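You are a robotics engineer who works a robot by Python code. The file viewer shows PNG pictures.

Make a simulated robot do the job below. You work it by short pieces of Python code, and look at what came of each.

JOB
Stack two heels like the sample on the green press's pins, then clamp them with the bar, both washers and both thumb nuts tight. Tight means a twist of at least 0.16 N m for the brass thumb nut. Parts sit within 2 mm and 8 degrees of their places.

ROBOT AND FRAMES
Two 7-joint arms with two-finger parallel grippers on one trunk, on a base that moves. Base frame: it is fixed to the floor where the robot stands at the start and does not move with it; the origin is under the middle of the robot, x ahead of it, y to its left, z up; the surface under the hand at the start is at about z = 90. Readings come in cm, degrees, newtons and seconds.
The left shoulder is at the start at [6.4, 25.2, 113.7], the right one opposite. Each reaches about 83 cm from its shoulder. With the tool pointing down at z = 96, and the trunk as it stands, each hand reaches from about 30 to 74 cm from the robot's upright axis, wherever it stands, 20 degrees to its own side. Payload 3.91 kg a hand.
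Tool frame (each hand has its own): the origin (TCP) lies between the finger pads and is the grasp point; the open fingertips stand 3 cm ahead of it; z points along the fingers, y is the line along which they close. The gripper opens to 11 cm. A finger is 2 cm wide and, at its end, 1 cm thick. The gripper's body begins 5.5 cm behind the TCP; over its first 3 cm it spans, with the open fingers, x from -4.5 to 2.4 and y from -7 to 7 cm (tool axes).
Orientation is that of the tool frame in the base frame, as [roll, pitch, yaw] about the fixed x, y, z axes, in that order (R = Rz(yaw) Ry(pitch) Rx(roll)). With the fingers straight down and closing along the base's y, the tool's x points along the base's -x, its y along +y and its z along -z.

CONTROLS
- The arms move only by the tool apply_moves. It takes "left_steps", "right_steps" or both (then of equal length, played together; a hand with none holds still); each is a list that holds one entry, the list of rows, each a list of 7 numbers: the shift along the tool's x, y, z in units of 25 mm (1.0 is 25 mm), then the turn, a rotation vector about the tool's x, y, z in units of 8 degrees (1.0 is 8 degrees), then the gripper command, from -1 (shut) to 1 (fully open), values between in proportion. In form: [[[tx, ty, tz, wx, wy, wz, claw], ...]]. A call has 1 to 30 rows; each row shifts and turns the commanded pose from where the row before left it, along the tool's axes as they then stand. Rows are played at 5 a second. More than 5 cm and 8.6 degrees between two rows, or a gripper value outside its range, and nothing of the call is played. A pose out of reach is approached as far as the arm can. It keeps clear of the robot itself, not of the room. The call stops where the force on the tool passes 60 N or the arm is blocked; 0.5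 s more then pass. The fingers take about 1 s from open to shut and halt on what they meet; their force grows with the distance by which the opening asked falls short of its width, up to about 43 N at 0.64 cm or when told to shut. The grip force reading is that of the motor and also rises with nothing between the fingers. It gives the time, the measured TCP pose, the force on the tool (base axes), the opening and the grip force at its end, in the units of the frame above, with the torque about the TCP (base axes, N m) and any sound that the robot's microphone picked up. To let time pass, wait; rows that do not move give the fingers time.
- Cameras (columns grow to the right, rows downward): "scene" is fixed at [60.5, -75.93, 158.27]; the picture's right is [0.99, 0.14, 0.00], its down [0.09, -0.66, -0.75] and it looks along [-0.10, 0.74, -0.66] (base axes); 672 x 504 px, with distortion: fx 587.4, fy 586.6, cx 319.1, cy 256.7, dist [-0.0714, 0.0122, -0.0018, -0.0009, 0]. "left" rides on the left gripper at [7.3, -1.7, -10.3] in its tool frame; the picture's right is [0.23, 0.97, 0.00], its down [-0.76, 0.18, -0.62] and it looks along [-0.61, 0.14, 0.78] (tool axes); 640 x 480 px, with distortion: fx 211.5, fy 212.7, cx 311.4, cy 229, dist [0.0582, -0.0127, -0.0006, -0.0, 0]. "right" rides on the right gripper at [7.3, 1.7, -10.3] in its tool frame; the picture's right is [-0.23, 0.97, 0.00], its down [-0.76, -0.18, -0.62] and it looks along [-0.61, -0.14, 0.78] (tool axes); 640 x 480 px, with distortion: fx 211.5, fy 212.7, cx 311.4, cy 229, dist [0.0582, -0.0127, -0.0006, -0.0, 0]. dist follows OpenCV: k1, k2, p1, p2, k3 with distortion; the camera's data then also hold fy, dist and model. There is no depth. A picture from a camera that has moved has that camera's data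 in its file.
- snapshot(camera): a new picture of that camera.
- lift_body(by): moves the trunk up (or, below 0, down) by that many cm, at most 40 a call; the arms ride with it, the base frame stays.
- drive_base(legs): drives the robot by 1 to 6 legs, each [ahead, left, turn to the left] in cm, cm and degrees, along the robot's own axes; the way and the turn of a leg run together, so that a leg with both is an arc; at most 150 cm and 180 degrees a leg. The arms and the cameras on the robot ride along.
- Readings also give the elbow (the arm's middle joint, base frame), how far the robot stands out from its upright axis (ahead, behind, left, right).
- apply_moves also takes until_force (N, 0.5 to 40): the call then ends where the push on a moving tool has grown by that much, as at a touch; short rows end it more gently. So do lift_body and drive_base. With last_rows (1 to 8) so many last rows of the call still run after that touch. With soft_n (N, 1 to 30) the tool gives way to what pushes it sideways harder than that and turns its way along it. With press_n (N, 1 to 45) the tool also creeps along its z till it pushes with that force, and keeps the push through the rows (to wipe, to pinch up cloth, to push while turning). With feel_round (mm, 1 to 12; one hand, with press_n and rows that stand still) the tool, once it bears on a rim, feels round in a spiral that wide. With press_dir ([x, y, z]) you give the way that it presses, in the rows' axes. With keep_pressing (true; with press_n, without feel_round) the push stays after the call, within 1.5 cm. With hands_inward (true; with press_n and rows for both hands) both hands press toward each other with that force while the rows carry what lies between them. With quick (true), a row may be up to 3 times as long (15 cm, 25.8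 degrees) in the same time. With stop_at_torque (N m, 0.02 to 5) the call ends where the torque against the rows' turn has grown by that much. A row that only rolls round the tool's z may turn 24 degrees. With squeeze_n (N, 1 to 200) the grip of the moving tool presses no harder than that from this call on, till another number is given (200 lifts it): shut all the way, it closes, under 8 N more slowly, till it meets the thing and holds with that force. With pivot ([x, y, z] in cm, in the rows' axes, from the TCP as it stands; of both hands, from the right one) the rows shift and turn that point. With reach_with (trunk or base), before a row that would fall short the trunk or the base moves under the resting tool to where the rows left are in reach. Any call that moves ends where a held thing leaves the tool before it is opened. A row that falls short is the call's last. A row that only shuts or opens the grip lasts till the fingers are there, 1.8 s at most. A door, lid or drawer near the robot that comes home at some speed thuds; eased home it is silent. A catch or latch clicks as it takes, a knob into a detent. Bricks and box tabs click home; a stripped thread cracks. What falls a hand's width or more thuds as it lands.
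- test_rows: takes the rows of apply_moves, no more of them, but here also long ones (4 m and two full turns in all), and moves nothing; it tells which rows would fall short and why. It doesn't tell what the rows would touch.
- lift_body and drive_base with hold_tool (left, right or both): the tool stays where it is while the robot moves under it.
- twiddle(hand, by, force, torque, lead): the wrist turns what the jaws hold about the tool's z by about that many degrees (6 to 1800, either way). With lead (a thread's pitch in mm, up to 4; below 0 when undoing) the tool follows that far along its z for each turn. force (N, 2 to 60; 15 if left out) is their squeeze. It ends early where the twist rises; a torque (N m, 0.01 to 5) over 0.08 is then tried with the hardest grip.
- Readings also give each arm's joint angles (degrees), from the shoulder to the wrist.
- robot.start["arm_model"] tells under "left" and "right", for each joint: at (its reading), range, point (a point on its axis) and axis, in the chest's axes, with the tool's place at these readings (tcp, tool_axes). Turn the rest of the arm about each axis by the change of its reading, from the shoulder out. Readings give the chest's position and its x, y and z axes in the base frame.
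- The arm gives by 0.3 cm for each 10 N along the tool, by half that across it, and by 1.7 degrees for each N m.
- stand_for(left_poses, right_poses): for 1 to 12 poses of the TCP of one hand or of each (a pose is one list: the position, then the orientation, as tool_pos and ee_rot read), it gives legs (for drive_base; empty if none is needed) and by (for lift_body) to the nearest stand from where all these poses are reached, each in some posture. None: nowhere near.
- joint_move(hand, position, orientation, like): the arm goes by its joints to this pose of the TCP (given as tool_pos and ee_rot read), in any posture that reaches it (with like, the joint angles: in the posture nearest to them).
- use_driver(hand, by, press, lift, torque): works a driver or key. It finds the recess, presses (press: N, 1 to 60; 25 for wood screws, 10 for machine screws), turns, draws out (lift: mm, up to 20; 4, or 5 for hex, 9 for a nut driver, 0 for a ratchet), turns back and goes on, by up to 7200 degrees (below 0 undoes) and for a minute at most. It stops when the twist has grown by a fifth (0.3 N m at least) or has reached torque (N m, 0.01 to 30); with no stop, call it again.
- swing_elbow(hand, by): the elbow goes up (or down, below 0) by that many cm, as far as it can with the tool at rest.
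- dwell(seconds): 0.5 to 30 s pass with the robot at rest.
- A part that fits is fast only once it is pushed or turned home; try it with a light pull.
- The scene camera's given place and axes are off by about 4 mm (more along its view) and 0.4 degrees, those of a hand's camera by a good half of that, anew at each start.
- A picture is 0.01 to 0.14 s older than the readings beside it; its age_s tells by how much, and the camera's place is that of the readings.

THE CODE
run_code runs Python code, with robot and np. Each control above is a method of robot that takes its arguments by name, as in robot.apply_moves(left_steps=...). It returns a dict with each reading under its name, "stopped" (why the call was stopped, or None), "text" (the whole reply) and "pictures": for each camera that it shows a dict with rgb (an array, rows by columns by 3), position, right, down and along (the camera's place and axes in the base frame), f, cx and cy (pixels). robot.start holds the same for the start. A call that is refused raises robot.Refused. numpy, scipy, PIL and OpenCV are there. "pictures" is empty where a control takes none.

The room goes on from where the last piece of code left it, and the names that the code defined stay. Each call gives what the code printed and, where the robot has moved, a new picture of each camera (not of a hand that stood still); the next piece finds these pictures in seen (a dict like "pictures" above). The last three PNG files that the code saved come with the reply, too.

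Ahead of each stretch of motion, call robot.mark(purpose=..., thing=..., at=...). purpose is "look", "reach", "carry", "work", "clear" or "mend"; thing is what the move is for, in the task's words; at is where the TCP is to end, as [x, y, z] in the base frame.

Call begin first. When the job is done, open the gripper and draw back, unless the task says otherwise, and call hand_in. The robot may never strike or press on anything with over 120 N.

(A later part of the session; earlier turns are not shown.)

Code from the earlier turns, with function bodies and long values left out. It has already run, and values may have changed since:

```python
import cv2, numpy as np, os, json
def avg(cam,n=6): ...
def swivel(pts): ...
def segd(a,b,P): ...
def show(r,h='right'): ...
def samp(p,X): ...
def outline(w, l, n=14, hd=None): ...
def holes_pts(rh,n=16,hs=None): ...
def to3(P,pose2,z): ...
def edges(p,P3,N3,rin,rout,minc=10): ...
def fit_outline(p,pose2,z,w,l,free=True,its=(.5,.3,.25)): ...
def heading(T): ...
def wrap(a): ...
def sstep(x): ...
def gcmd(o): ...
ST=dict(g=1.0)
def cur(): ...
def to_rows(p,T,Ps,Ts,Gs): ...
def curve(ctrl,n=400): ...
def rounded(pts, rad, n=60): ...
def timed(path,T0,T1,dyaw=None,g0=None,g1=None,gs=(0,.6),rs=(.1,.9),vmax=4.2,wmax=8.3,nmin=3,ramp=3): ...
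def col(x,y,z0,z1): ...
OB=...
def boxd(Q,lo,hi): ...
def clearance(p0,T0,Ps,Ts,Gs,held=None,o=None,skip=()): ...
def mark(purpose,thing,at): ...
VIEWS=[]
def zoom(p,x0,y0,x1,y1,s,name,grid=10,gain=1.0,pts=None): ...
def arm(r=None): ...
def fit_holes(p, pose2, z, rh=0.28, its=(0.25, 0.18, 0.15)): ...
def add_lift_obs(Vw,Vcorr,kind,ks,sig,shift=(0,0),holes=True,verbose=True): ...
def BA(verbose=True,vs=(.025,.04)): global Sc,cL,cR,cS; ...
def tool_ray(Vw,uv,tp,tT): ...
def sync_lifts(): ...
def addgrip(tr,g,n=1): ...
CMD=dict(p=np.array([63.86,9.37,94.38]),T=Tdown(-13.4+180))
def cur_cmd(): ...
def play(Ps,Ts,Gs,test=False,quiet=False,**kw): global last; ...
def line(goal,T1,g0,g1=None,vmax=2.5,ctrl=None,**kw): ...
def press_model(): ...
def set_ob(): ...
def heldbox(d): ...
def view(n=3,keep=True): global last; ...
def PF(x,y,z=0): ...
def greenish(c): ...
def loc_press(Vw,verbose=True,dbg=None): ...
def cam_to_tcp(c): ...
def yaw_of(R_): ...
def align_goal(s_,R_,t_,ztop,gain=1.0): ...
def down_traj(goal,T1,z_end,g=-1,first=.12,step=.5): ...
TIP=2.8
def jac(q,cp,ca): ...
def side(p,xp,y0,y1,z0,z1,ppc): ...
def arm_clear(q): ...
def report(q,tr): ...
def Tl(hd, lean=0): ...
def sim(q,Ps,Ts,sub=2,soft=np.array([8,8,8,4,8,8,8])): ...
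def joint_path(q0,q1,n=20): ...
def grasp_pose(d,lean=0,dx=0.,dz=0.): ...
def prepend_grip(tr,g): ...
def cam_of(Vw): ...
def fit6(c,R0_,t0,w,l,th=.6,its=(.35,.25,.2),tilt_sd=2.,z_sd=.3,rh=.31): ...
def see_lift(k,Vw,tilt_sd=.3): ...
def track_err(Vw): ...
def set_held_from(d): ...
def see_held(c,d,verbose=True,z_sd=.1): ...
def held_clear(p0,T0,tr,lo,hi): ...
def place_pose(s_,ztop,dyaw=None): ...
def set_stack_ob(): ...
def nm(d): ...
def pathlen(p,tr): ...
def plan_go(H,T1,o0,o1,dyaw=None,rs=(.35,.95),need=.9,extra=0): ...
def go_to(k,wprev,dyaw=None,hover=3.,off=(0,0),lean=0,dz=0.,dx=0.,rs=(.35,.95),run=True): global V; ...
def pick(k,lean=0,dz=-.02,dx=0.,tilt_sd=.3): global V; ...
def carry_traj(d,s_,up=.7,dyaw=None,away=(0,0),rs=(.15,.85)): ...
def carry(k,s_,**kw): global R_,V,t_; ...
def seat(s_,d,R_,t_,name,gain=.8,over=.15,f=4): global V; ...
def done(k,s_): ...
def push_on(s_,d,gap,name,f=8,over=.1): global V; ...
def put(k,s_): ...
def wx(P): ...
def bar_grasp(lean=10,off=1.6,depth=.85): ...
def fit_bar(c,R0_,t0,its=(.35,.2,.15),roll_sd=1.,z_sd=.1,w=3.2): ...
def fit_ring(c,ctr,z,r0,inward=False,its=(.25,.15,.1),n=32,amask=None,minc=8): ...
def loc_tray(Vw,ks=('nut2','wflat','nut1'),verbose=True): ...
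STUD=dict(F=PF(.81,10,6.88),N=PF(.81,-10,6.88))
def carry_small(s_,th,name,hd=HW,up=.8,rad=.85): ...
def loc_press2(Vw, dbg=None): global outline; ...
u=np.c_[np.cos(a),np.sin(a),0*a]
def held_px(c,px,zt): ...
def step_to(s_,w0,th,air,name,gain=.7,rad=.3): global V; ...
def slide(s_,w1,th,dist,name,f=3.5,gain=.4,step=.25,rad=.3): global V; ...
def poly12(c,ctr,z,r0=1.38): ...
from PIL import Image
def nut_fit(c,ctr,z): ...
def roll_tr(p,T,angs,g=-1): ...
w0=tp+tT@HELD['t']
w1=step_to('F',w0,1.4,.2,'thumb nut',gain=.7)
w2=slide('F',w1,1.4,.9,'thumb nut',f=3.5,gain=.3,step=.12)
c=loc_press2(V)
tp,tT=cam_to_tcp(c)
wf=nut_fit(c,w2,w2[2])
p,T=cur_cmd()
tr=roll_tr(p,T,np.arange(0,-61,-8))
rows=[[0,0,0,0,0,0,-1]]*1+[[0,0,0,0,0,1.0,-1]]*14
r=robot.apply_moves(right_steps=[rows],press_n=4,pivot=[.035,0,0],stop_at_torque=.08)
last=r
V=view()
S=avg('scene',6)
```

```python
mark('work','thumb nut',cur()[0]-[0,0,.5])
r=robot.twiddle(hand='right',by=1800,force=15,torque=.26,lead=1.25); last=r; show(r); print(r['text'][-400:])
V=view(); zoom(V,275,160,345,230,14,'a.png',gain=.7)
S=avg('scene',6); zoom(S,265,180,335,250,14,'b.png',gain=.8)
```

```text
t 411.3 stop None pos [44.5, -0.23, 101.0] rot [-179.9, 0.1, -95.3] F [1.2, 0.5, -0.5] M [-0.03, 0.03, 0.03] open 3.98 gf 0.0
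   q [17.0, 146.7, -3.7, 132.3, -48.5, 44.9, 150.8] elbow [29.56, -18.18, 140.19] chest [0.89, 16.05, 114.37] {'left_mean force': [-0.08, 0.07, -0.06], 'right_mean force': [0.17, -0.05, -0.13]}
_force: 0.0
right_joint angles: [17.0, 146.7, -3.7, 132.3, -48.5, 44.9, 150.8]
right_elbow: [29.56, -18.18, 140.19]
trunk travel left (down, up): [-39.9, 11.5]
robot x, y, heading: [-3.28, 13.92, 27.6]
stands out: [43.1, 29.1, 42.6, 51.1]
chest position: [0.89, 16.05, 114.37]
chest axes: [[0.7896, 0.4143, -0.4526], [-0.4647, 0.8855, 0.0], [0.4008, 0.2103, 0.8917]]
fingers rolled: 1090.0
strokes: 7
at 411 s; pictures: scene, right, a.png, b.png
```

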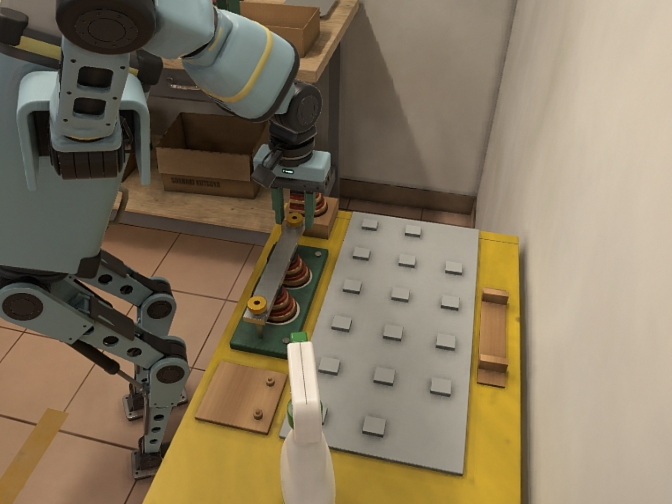

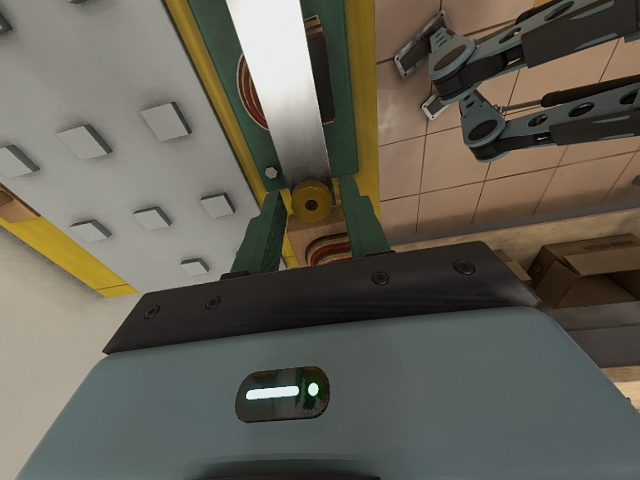

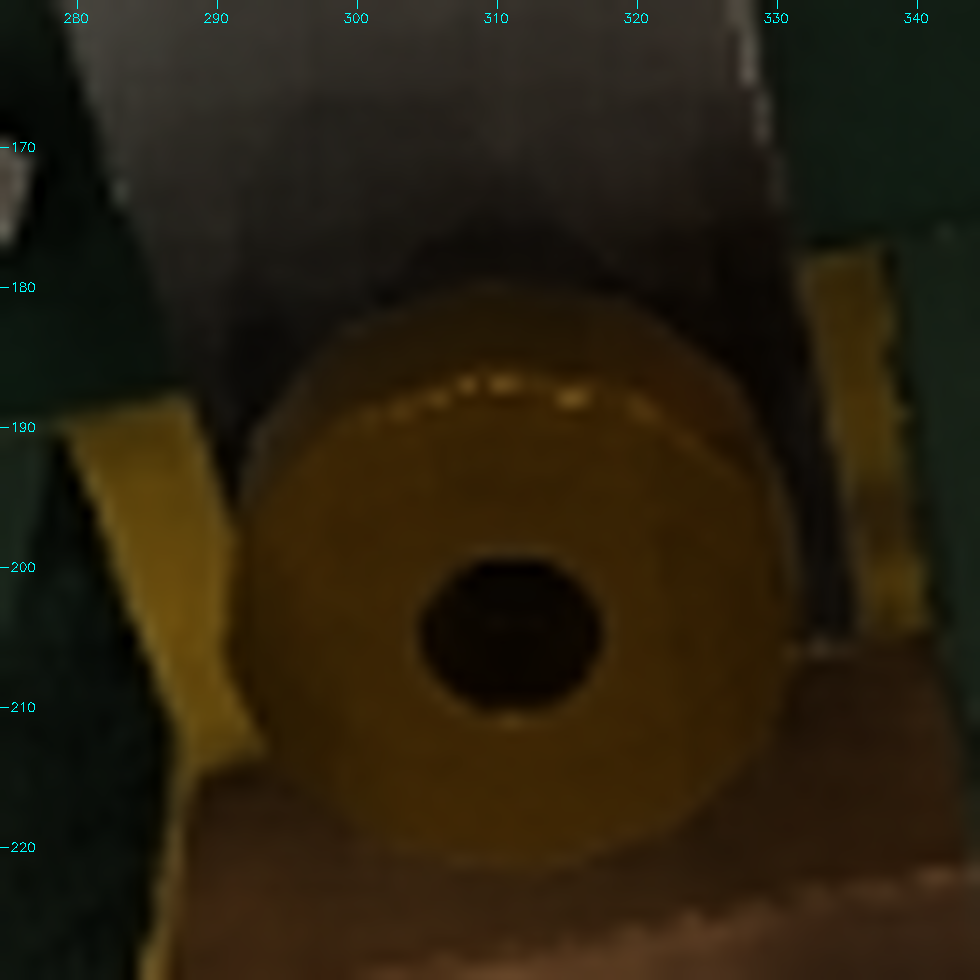

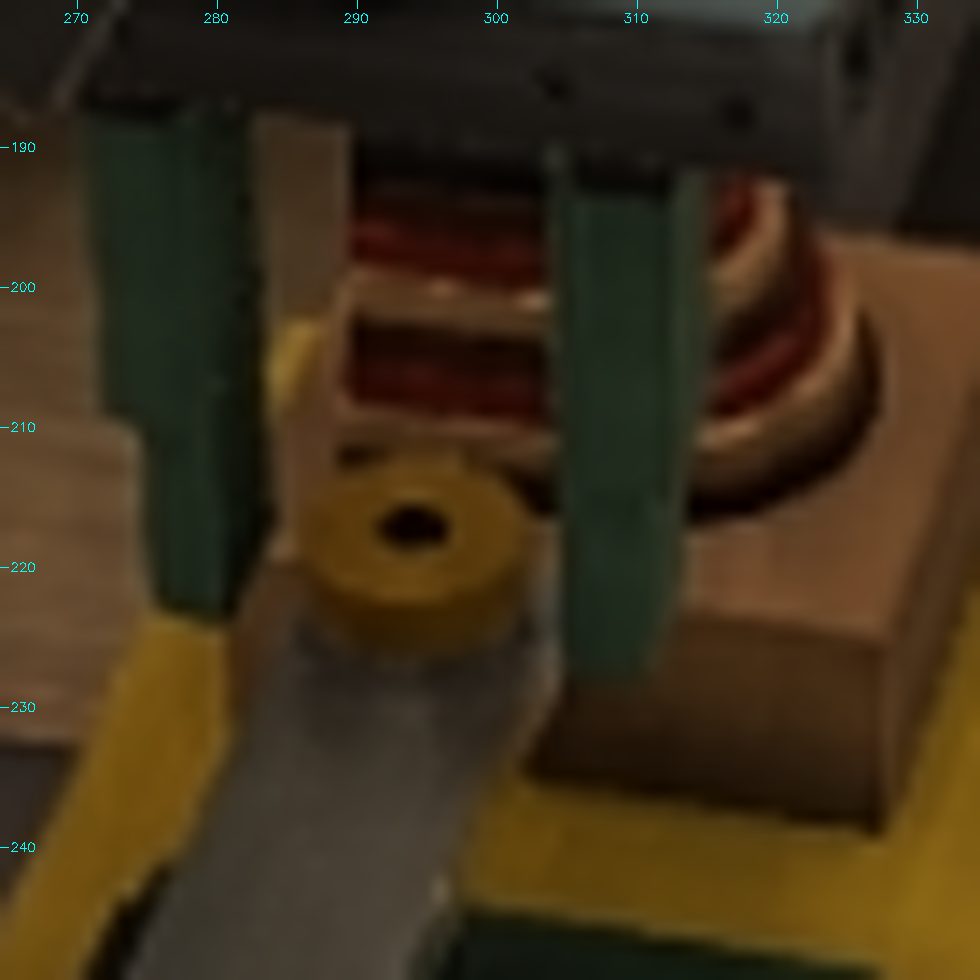

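```python
mark('work','thumb nut',cur()[0]-[0,0,.12])
r=robot.twiddle(hand='right',by=900,force=15,torque=.26,lead=1.25); last=r; show(r); print(r['text'][-400:])
V=view(); zoom(V,275,160,345,230,14,'a.png',gain=.7)
S=avg('scene',6); zoom(S,225,180,345,345,6,'b.png',gain=.8)
```

```text
t 444.2 stop the twist at the wrist rose to the torque asked for pos [44.52, -0.28, 100.8] rot [-180.0, 0.6, -32.1] F [-0.2, 0.4, 0.1] M [0.01, 0.01, 0.03] open 3.98 gf 0.0
   q [16.9, 133.6, 3.1, 132.0, -59.5, 56.1, 97.4] elbow [31.43, -23.51, 135.89] chest [0.89, 16.05, 114.37] {'left_mean force': [-0.09, 0.08, -0.13], 'right_mean force': [-0.27, -0.11, 0.01]}
-59.5, 56.1, 97.4]
right_elbow: [31.43, -23.51, 135.89]
trunk travel left (down, up): [-39.9, 11.6]
robot x, y, heading: [-3.28, 13.92, 27.6]
stands out: [43.1, 29.1, 42.6, 57.2]
chest position: [0.89, 16.05, 114.37]
chest axes: [[0.7896, 0.4143, -0.4526], [-0.4647, 0.8855, 0.0], [0.4008, 0.2103, 0.8917]]
fingers rolled: 325.0
strokes: 4
stopped: the twist at the wrist rose to the torque asked for
at 444 s; pictures: scene, right, a.png, b.png
```

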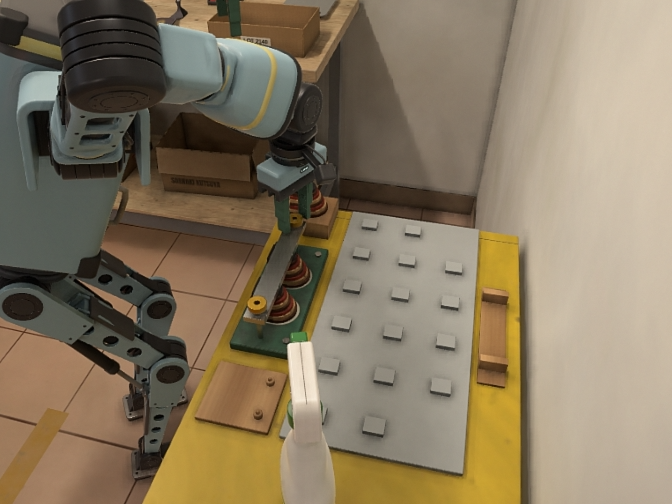

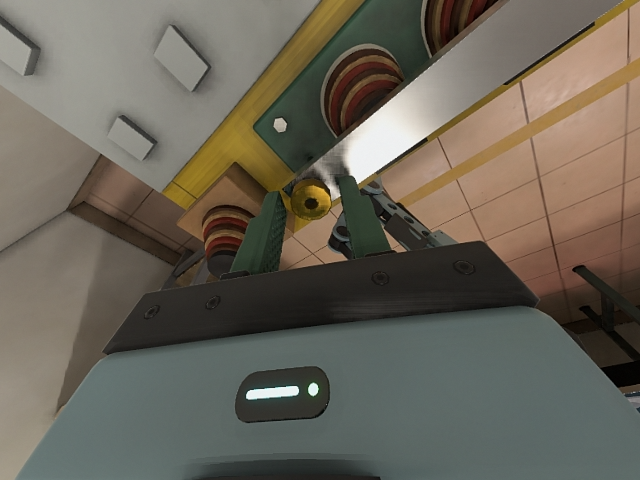

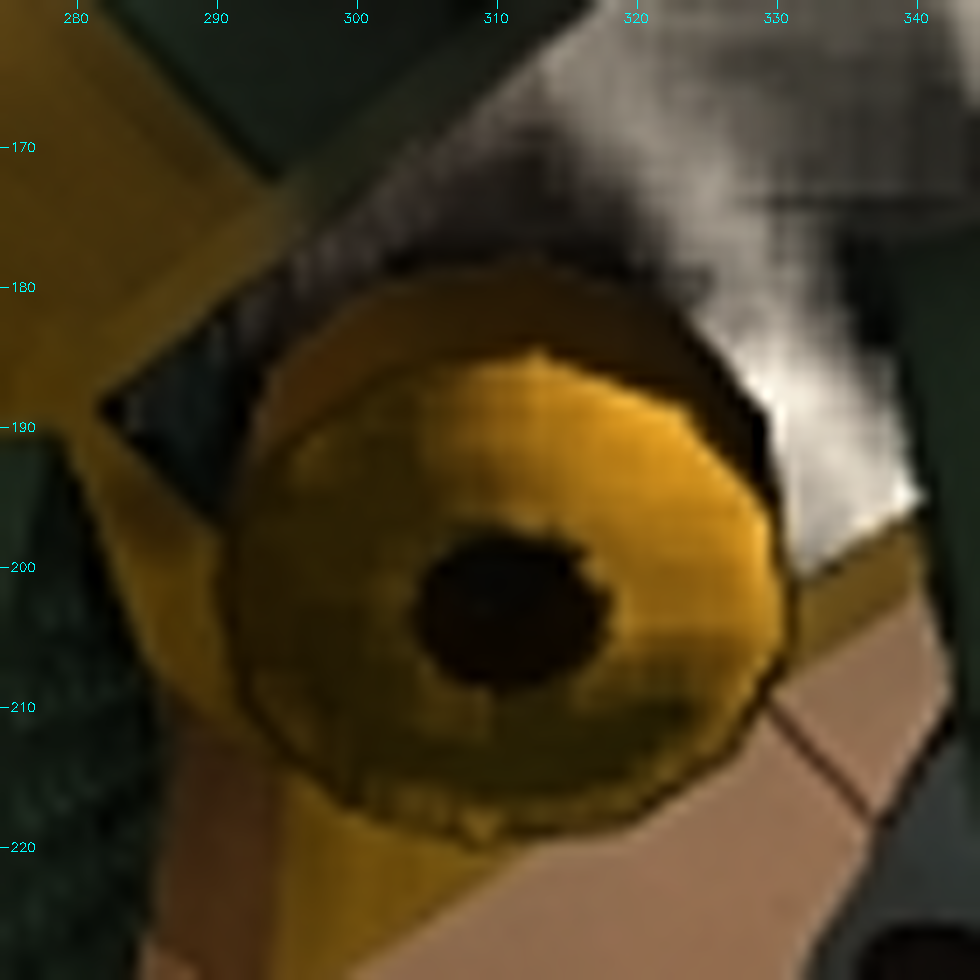

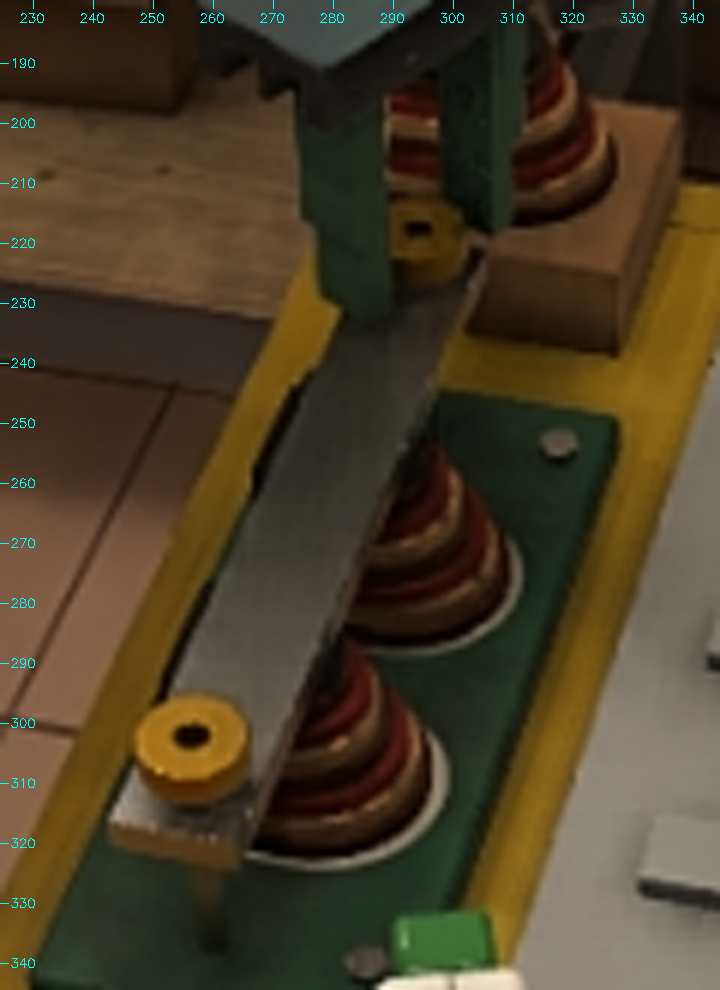

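```python
OB['nutF']=(np.r_[STUD['F'][:2],99.13]+u*1.36,0.)
pm,Tm=cur(); CMD['p']=pm.copy(); CMD['T']=Tm.copy(); ST['g']=gcmd(3.98)
p,T=cur_cmd(); H=np.r_[STUD['N'][:2],99.13+TIP+.6]+[.1,0,0]; T1=Tl(0)
path=curve([p,p+[0,0,2],p+[0,-.5,4],H+[.2,3,2],H+[0,0,1],H])
tr=timed(path,T,T1,g0=gcmd(3.98),g1=gcmd(3.7),gs=(.5,.501),vmax=3.6,ramp=4,rs=(.15,.9))
cl=clearance(p,T,*tr); t=play(*tr,test=True); rep=report(last['right_joint angles'],tr)[0]; print(len(tr[0]),cl,t,rep); print(np.round(tr[0],1))
assert t=='every row is in reach' and cl['nutF']>=.4 and cl['nutN']>=.6
mark('reach','thumb nut',H); r=play(*tr)
V=view(); c=loc_press2(V); tp,tT=cam_to_tcp(c); print(tp,tT.T@(STUD['N']-tp)); wf=nut_fit(c,STUD['N'],99.13); print(wf)
zoom(V,270,150,355,230,12,'a.png',gain=.7)
```

```text
10 {'studN': 1.6, 'studF': 1.1, 'pinsA': 2.6, 'pinsB': 4.0, 'stackA': 2.0, 'stackB': 3.5, 'bar': 0.7, 'nutN': 0.8, 'nutF': 0.2} every row is in reach bottle 17.7 sw 63 q [66, 131, -48, 129, -66, 71, 33] margin 11(j4)
[[ 44.5  -0.4 101.6]
 [ 44.4  -1.5 102.7]
 [ 44.2  -3.8 103.4]
 [ 43.9  -7.  103.9]
 [ 43.7 -10.2 104. ]
 [ 43.4 -13.4 104. ]
 [ 43.1 -16.3 103.8]
 [ 43.  -18.4 103.5]
 [ 42.8 -19.7 103.1]
 [ 42.8 -20.2 102.5]]
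Traceback (most recent call last):
  File "code115", line 7, in <module>
    assert t=='every row is in reach' and cl['nutF']>=.4 and cl['nutN']>=.6
           ^^^^^^^^^^^^^^^^^^^^^^^^^^^^^^^^^^^^^^^^^^^^^^^^^^^^^^^^^^^^^^^^
AssertionError
at 444 s; pictures: scene
```

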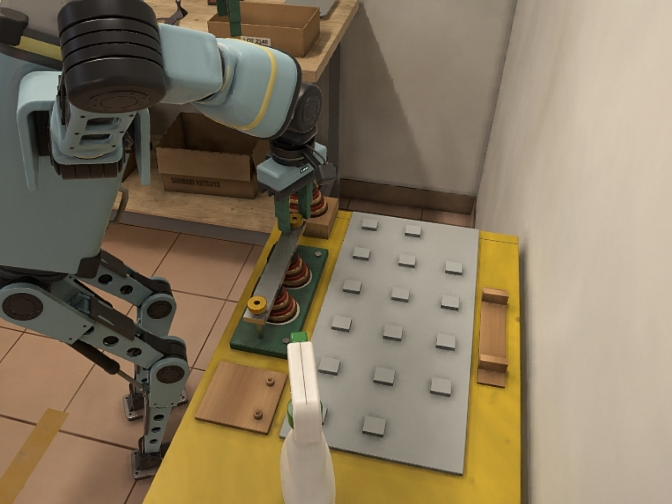

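```python
path=curve([p,p+[0,0,2],p+[0,0,3.5],p+[0,0,5],H+[.2,2,2.6],H+[0,0,1.2],H])
tr=timed(path,T,T1,g0=gcmd(3.98),g1=gcmd(3.7),gs=(.5,.501),vmax=3.6,ramp=4,rs=(.15,.9))
cl=clearance(p,T,*tr); t=play(*tr,test=True); rep=report(last['right_joint angles'],tr)[0]; print(len(tr[0]),cl,t,rep); print(np.round(tr[0],1))
assert t=='every row is in reach' and cl['nutF']>=.5 and cl['nutN']>=.6
mark('reach','thumb nut',H); r=play(*tr)
V=view(); c=loc_press2(V); tp,tT=cam_to_tcp(c); print(tp,tT.T@(STUD['N']-tp)); wf=nut_fit(c,STUD['N'],99.13); print(wf)
zoom(V,270,150,355,230,12,'a.png',gain=.7)
```

```text
10 {'studN': 1.8, 'studF': 1.5, 'pinsA': 2.6, 'pinsB': 4.0, 'stackA': 2.0, 'stackB': 3.5, 'bar': 0.7, 'nutN': 0.8, 'nutF': 0.5} every row is in reach bottle 17.6 sw 63 q [67, 130, -48, 129, -66, 72, 34] margin 12(j4)
[[ 44.5  -0.3 101.7]
 [ 44.5  -0.8 103.2]
 [ 44.3  -3.1 104.3]
 [ 44.   -6.5 104.7]
 [ 43.7  -9.8 104.7]
 [ 43.4 -13.2 104.6]
 [ 43.2 -16.2 104.2]
 [ 43.  -18.4 103.8]
 [ 42.8 -19.8 103.2]
 [ 42.8 -20.2 102.5]]
t 446.6 stop None pos [42.8, -19.92, 102.69] rot [-179.9, -0.1, 0.0] F [-0.1, 0.0, 0.9] M [0.0, 0.0, -0.01] open 3.7 gf 0.1
   q [66.5, 130.5, -47.5, 128.7, -65.7, 71.6, 33.9] elbow [16.62, -34.12, 130.21] chest [0.9, 16.05, 114.37] {}
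   meas-cmd [-0.01  0.26  0.16] [ 0.1 -0.1  0. ]
press fit [-0.074  0.13   0.03  -0.011  0.064  0.083] edges 79 med 0.007 screws [ 0.17 -0.14  0.07 -0.06]
[ 42.72708039 -19.949619   102.69327312] [-0.01941149  0.22214565  4.09353306]
(array([ 42.70479761, -20.15666805,  99.13      ]), np.float64(16.078174939487116), np.float64(1.2871764419523708))
at 447 s; pictures: scene, right, a.png
```

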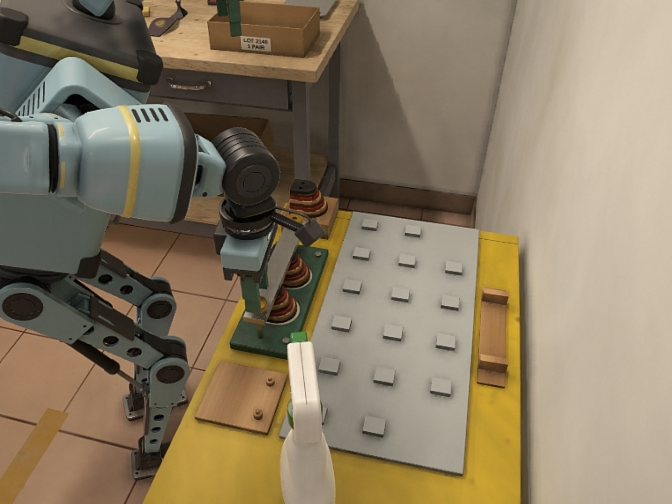

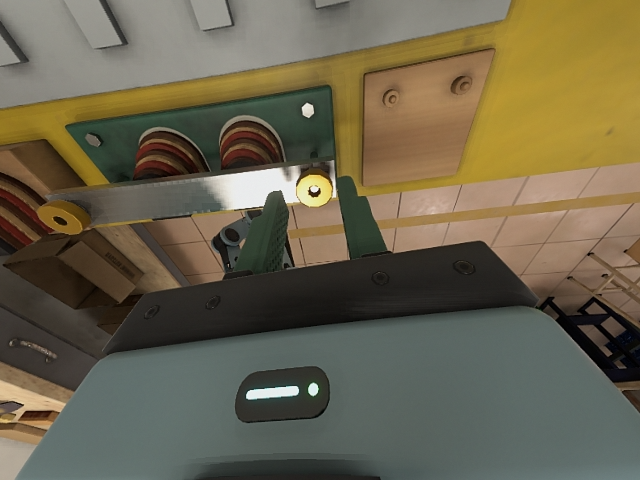

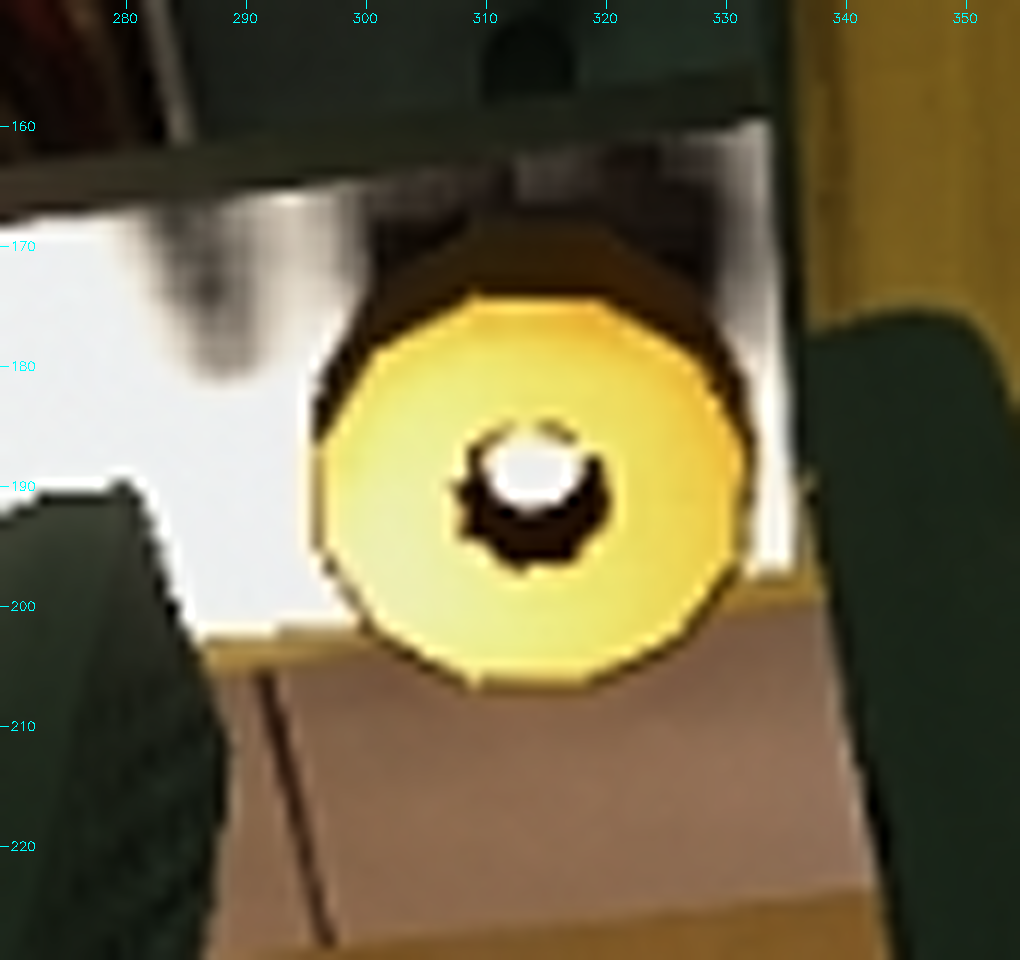

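```python
p,T=cur_cmd(); d=wf[0]-tp
goal=p+np.r_[d[:2]*.8, d[2]+1.8]
tr=line(goal,T,gcmd(3.7),vmax=.7,nmin=3,ramp=1)
mark('reach','thumb nut',goal); r=play(*tr)
V=view(); c=loc_press2(V); tp,tT=cam_to_tcp(c); off=tT.T@(STUD['N']-tp); print(tp,off)
assert np.hypot(*off[:2])<.16
mark('work','thumb nut',tp)
r=robot.twiddle(hand='right',by=360,force=15,torque=.26,lead=1.25); last=r; show(r); print(r['text'][-200:])
V=view(); c=loc_press2(V); print(nut_fit(c,STUD['N'],99.13)); zoom(V,275,160,345,230,14,'a.png',gain=.7)
```

```text
t 447.6 stop None pos [42.69, -20.21, 100.86] rot [-179.9, -0.1, -0.1] F [-0.1, 0.2, 0.6] M [0.02, 0.01, 0.02] open 3.7 gf 0.0
   q [66.1, 129.9, -50.7, 129.6, -68.3, 68.6, 34.3] elbow [17.21, -34.36, 129.89] chest [0.9, 16.05, 114.37] {}
   meas-cmd [-0.11  0.13  0.09] [ 0.1 -0.1 -0.1]
press fit [ 0.034  0.085 -0.042 -0.001  0.075  0.129] edges 78 med 0.008 screws [ 0.16 -0.15  0.06 -0.01]
[ 42.58934574 -20.29492894 100.77948979] [ 0.12387845 -0.12298395  2.17926112]
Traceback (most recent call last):
  File "code117", line 6, in <module>
    assert np.hypot(*off[:2])<.16
           ^^^^^^^^^^^^^^^^^^^^^^
AssertionError
at 448 s; pictures: scene, right
```

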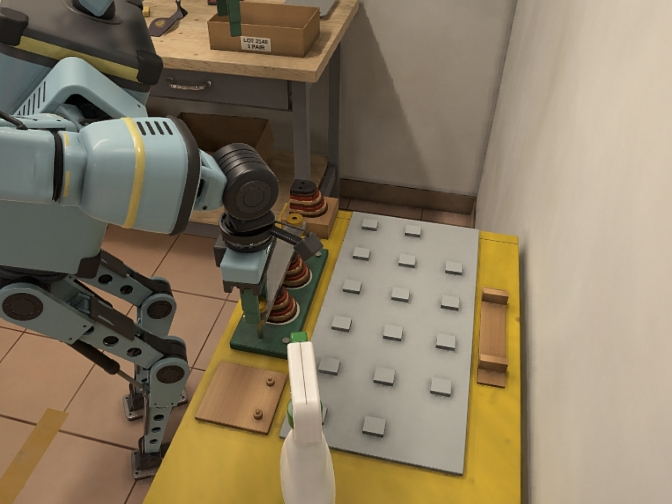

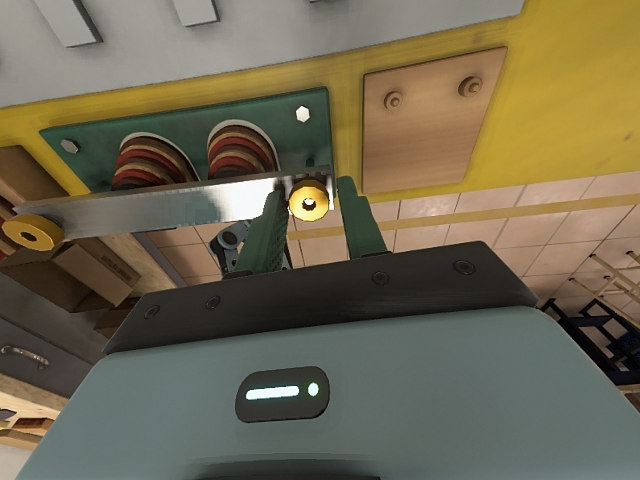

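```python
p,T=cur_cmd(); goal=p+np.r_[(STUD['N']-tp)[:2]*.7,.04]
mark('work','thumb nut',goal)
r=play(np.array([goal,goal]),[T,T],np.array([gcmd(3.2),-1]),squeeze_n=15)
r=robot.twiddle(hand='right',by=360,force=15,torque=.26,lead=1.25); last=r; show(r); print(r['text'][-200:])
V=view(); c=loc_press2(V); print(nut_fit(c,STUD['N'],99.13)); zoom(V,275,160,345,230,14,'a.png',gain=.7)
```

```text
t 448.8 stop None pos [42.86, -20.03, 100.92] rot [-179.9, -0.1, -0.1] F [-0.2, 3.2, 0.0] M [-0.09, -0.03, -0.01] open 2.76 gf 12.5
   q [66.0, 129.7, -50.3, 129.3, -68.1, 68.8, 34.4] elbow [17.24, -34.47, 129.89] chest [0.89, 16.09, 114.37] {}
   meas-cmd [-0.02  0.23  0.11] [ 0.1 -0.1 -0.1]
t 462.2 stop the twist at the wrist rose to the torque asked for pos [42.74, -20.11, 100.89] rot [-179.7, -0.2, -3.6] F [0.1, 0.3, 0.8] M [-0.01, 0.0, 0.02] open 4.3 gf 0.1
   q [63.5, 131.2, -49.7, 129.6, -66.9, 66.6, 37.0] elbow [17.42, -33.58, 130.81] chest [0.89, 16.05, 114.37] {'left_mean force': [-0.09, 0.14, 0.0], 'right_mean force': [-0.19, 0.09, -0.02]}
9, 16.05, 114.37]
chest axes: [[0.7896, 0.4143, -0.4526], [-0.4647, 0.8855, 0.0], [0.4008, 0.2103, 0.8917]]
fingers rolled: 55.0
strokes: 2
stopped: the twist at the wrist rose to the torque asked for
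press fit [-0.126  0.03   0.027  0.013  0.122  0.05 ] edges 77 med 0.005 screws [ 0.21 -0.11  0.08 -0.01]
(array([ 42.69534323, -20.15817386,  99.13      ]), np.float64(22.578845637910895), np.float64(1.2869655498265495))
at 462 s; pictures: scene, right, a.png
```

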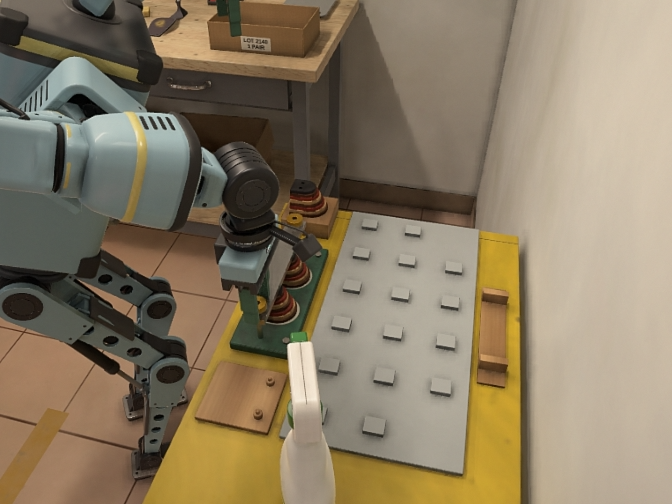

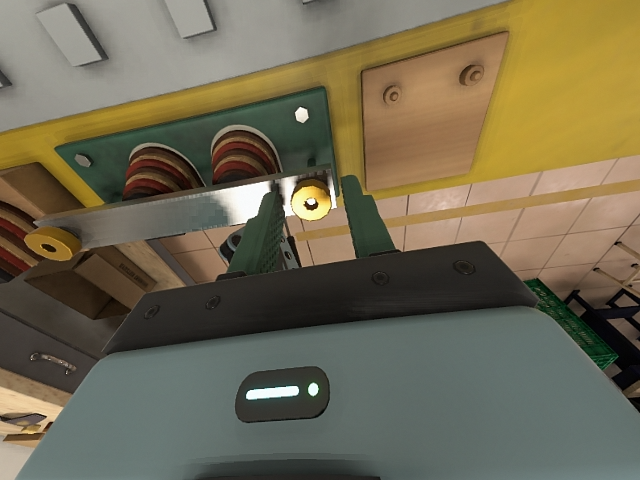

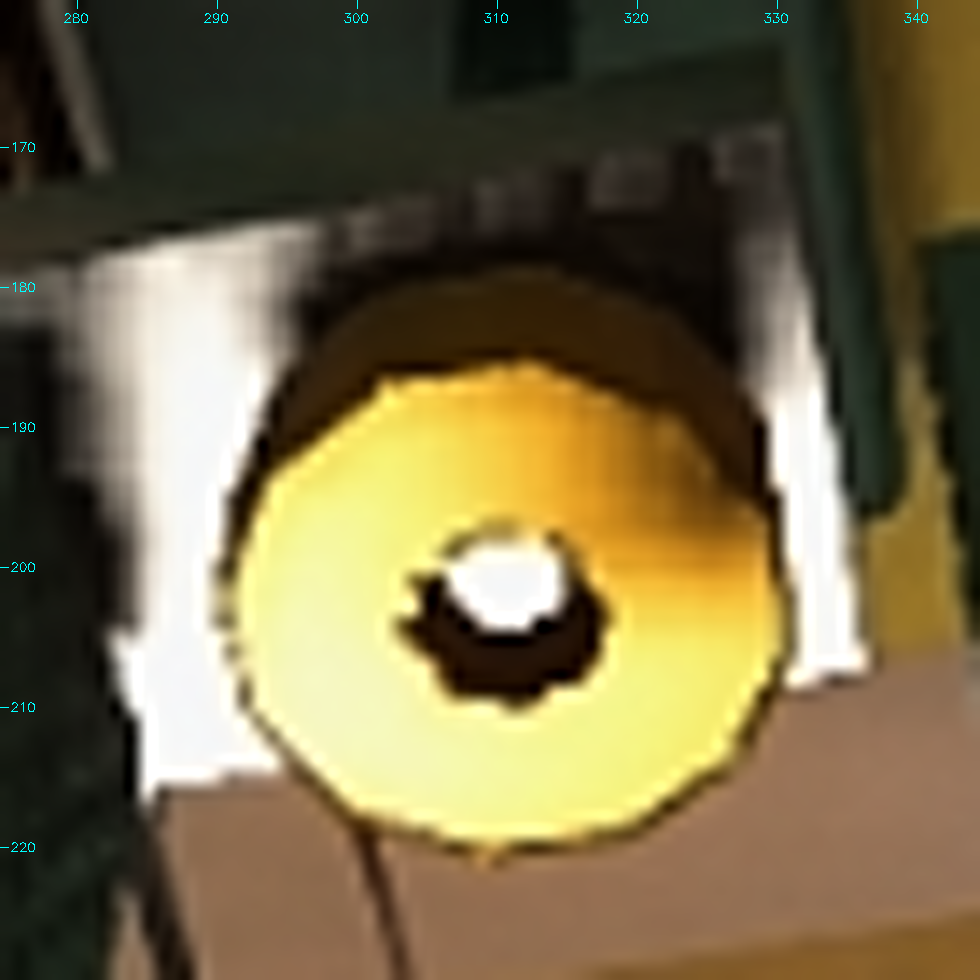

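```python
pm,Tm=cur(); CMD['p']=pm.copy(); CMD['T']=Tm.copy(); ST['g']=gcmd(4.3)
p,T=cur_cmd(); goal=np.array([43.,-19.,114.]); T1=Tl(0)
path=curve([p,p+[0,0,4],p+[0,0,8],goal])
tr=timed(path,T,T1,g0=gcmd(4.3),g1=1,gs=(.4,.9),vmax=3.2,ramp=4,rs=(.3,.9))
cl=clearance(p,T,*tr); t=play(*tr,test=True); rep=report(last['right_joint angles'],tr)[0]; print(len(tr[0]),cl,t,rep); print(np.round(tr[0],1))
assert t=='every row is in reach' and cl['nutN']>=.5 and float(rep.split()[1])>5
mark('clear','thumb nut',goal); r=play(*tr)
V=view(); S=avg('scene',8)
zoom(S,205,165,355,370,5,'a.png',gain=.8)
zoom(V,60,60,400,260,3,'b.png',gain=.8)
```

```text
8 {'studN': 1.7, 'pinsB': 2.6, 'stackB': 2.0, 'bar': 0.8, 'nutN': 0.7} every row is in reach bottle 17.6 sw 66 q [64, 136, -30, 120, -51, 86, 30] margin 11(j2)
[[ 42.7 -20.1 101.6]
 [ 42.7 -20.1 103. ]
 [ 42.8 -20.1 105.1]
 [ 42.8 -19.9 107.9]
 [ 42.8 -19.6 110.3]
 [ 42.9 -19.4 112.2]
 [ 43.  -19.1 113.4]
 [ 43.  -19.  114. ]]
t 464.3 stop None pos [42.97, -19.06, 113.97] rot [179.9, 0.2, 0.3] F [-0.7, 0.1, -0.5] M [0.01, 0.03, -0.01] open 10.98 gf 0.0
   q [66.1, 132.9, -29.2, 119.9, -53.6, 88.7, 31.9] elbow [15.54, -33.23, 132.1] chest [0.88, 16.06, 114.4] {}
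   meas-cmd [-0.03 -0.06 -0.03] [-0.1  0.2  0.3]
at 464 s; pictures: scene, right, a.png, b.png
```

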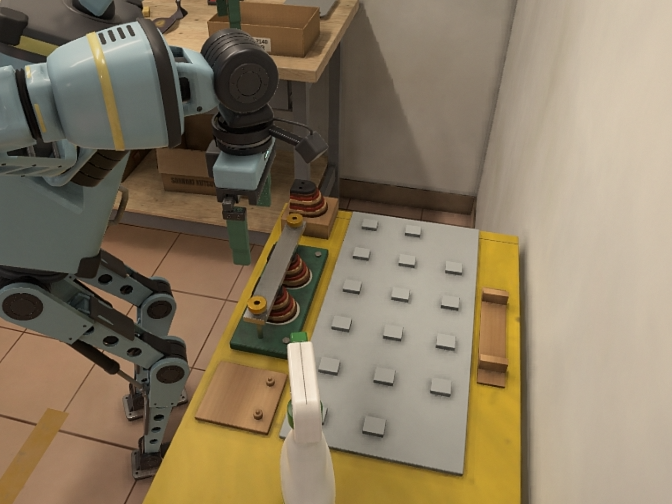

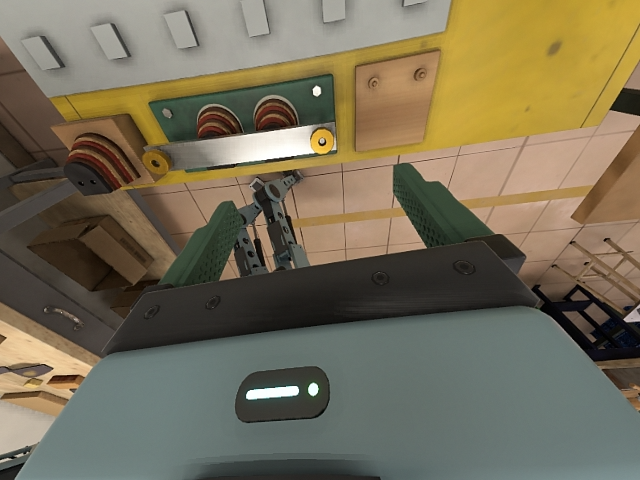

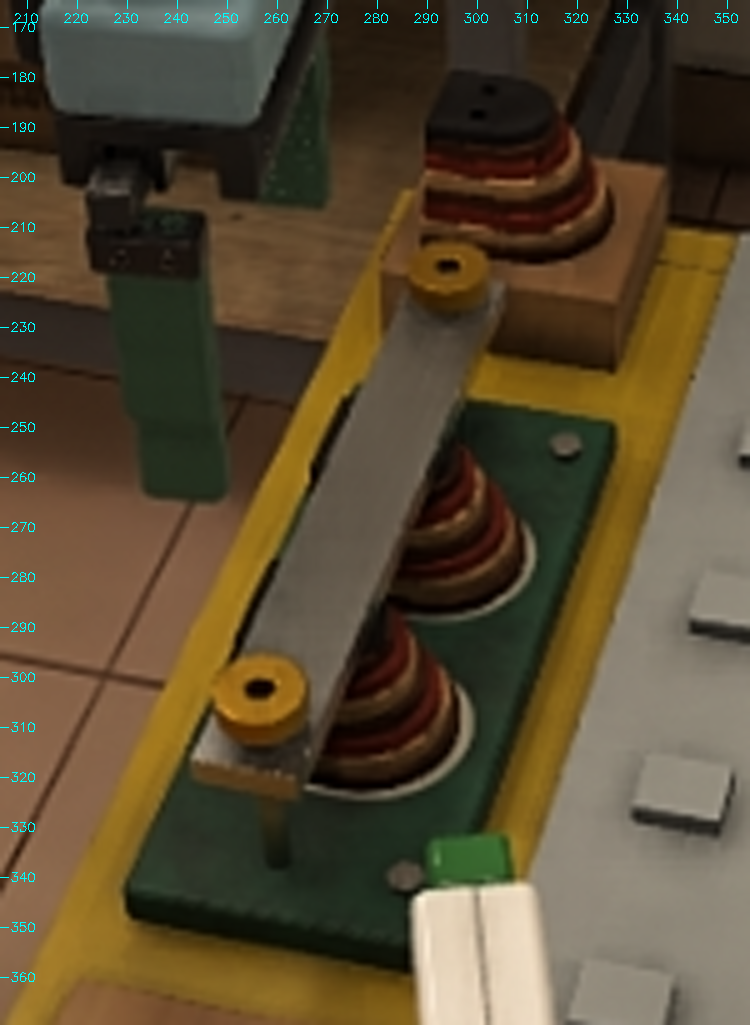

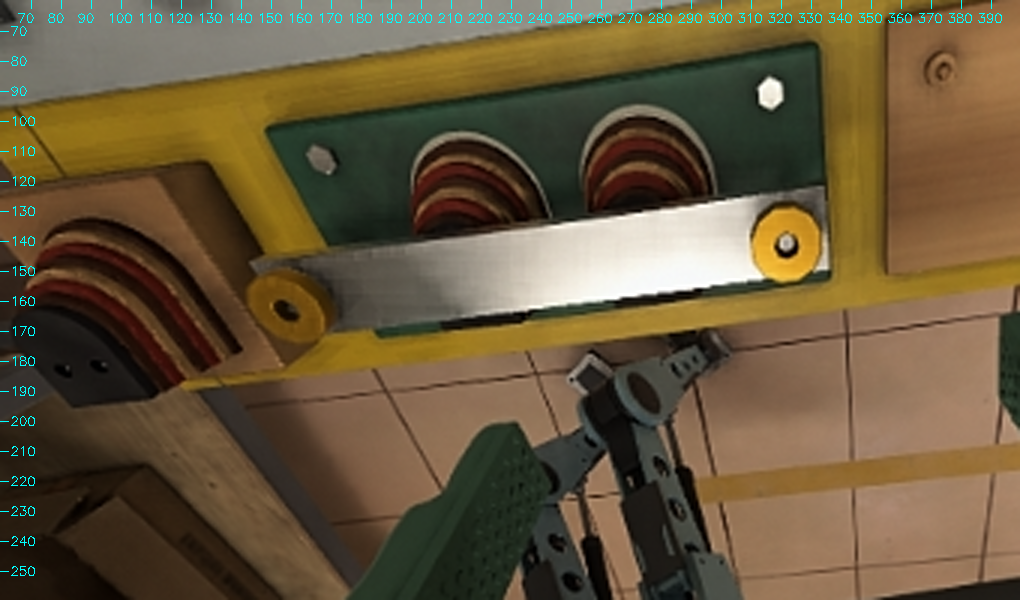

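```python
for v in (V,VIEWS[-2]):
    c=loc_press2(v)
    for s_ in 'NF':
        res=[(np.hypot(*(nut_fit(c,STUD[s_],z)[0]-STUD[s_])[:2]),z) for z in np.arange(98.9,99.35,.04)]
        print(s_,np.round(min(res),3))
s0=robot.start['pictures']['scene']['rgb']
Image.fromarray(np.hstack([s0,S['rgb']])).save('a.png')
zoom(V,60,85,345,205,5,'b.png',gain=.6)
print(last['text'])
```

```text
press fit [ 0.018 -0.01  -0.026  0.01   0.012  0.071] edges 58 med 0.006 screws [0.14 0.01 0.09 0.  ]
N [2.400e-02 9.914e+01]
F [1.30e-02 9.91e+01]
press fit [-0.126  0.03   0.027  0.013  0.122  0.05 ] edges 77 med 0.005 screws [ 0.21 -0.11  0.08 -0.01]
N [1.400e-02 9.918e+01]
F [2.300e-02 9.914e+01]
clock: 464.3
left_tool_pos: [25.25, 36.93, 119.95]
left_ee_rot: [-180.0, 0.0, -152.3]
left_contact_force: [0.1, 0.2, -0.3]
left_ft_torque: [0.02, -0.01, 0.02]
left_opening: 11.0
left_gripper_force: 0.0
left_joint angles: [141.5, 23.5, -71.1, 107.3, 121.7, -108.5, 93.0]
left_elbow: [11.02, 61.74, 127.75]
right_tool_pos: [42.97, -19.06, 113.97]
right_ee_rot: [179.9, 0.2, 0.3]
right_contact_force: [-0.7, 0.1, -0.5]
right_ft_torque: [0.01, 0.03, -0.01]
right_opening: 10.98
right_gripper_force: 0.0
right_joint angles: [66.1, 132.9, -29.2, 119.9, -53.6, 88.7, 31.9]
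right_elbow: [15.54, -33.23, 132.1]
right joints allow a turn about the tool's z of: [150.0, -220.0]
trunk travel left (down, up): [-39.9, 11.6]
robot x, y, heading: [-3.28, 13.92, 27.6]
stands out: [43.1, 29.1, 42.6, 58.4]
chest position: [0.88, 16.06, 114.4]
chest axes: [[0.7898, 0.4144, -0.4522], [-0.4647, 0.8855, -0.0001], [0.4004, 0.2102, 0.8919]]
at 464 s; pictures: a.png, b.png
```

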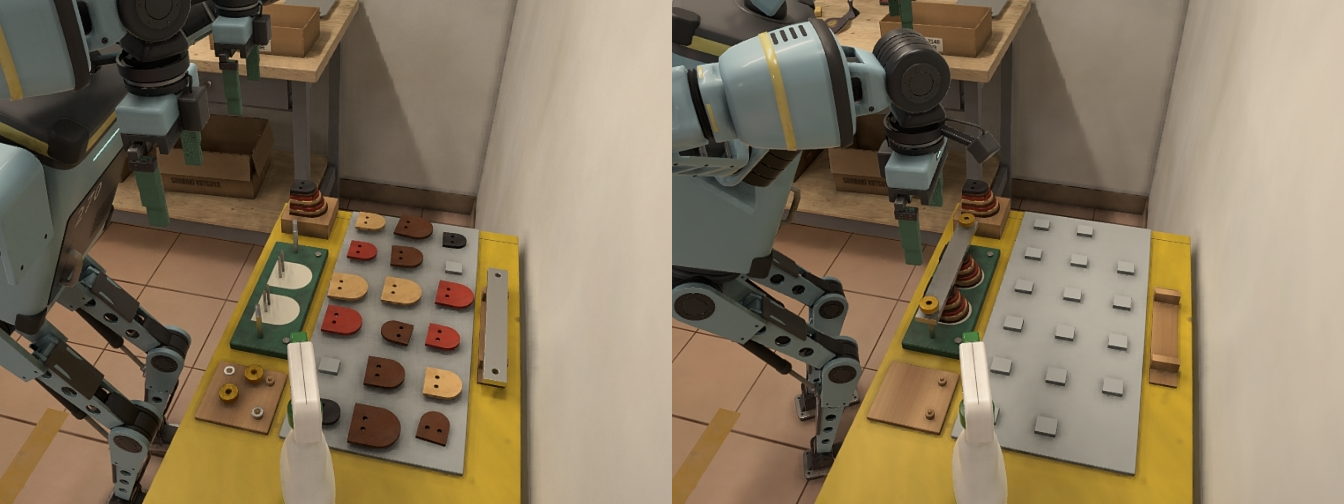

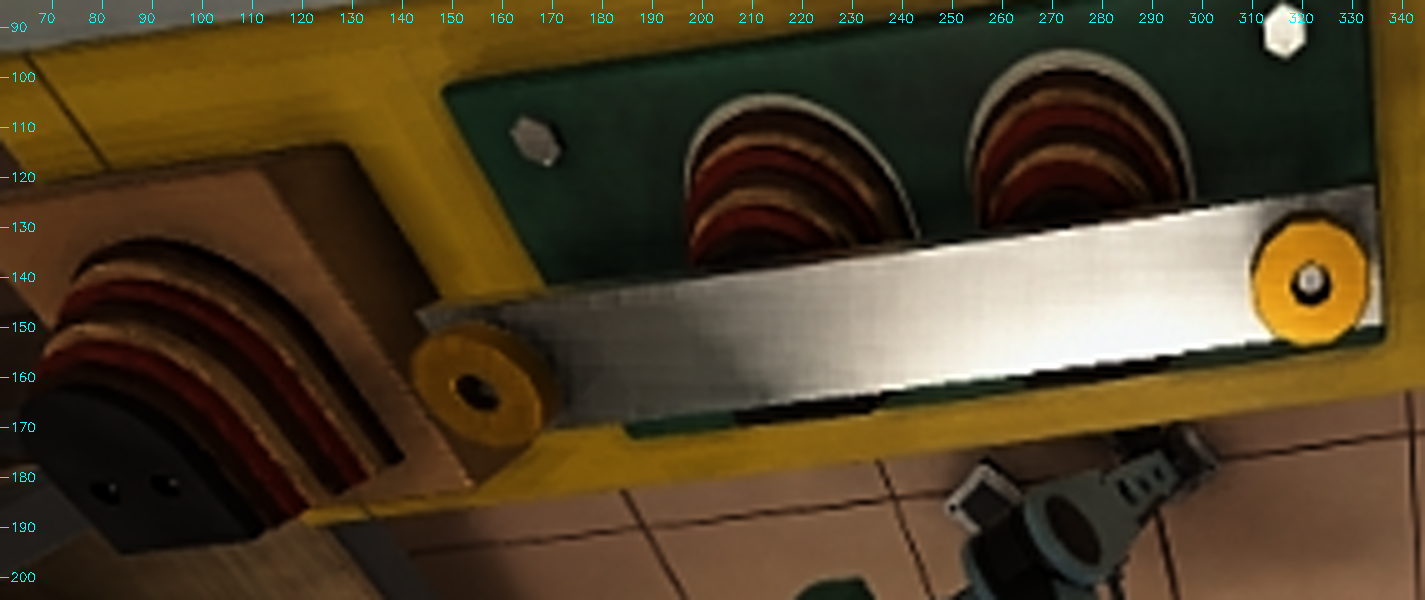

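Request:
hand_in()

```text
Handed in.
```

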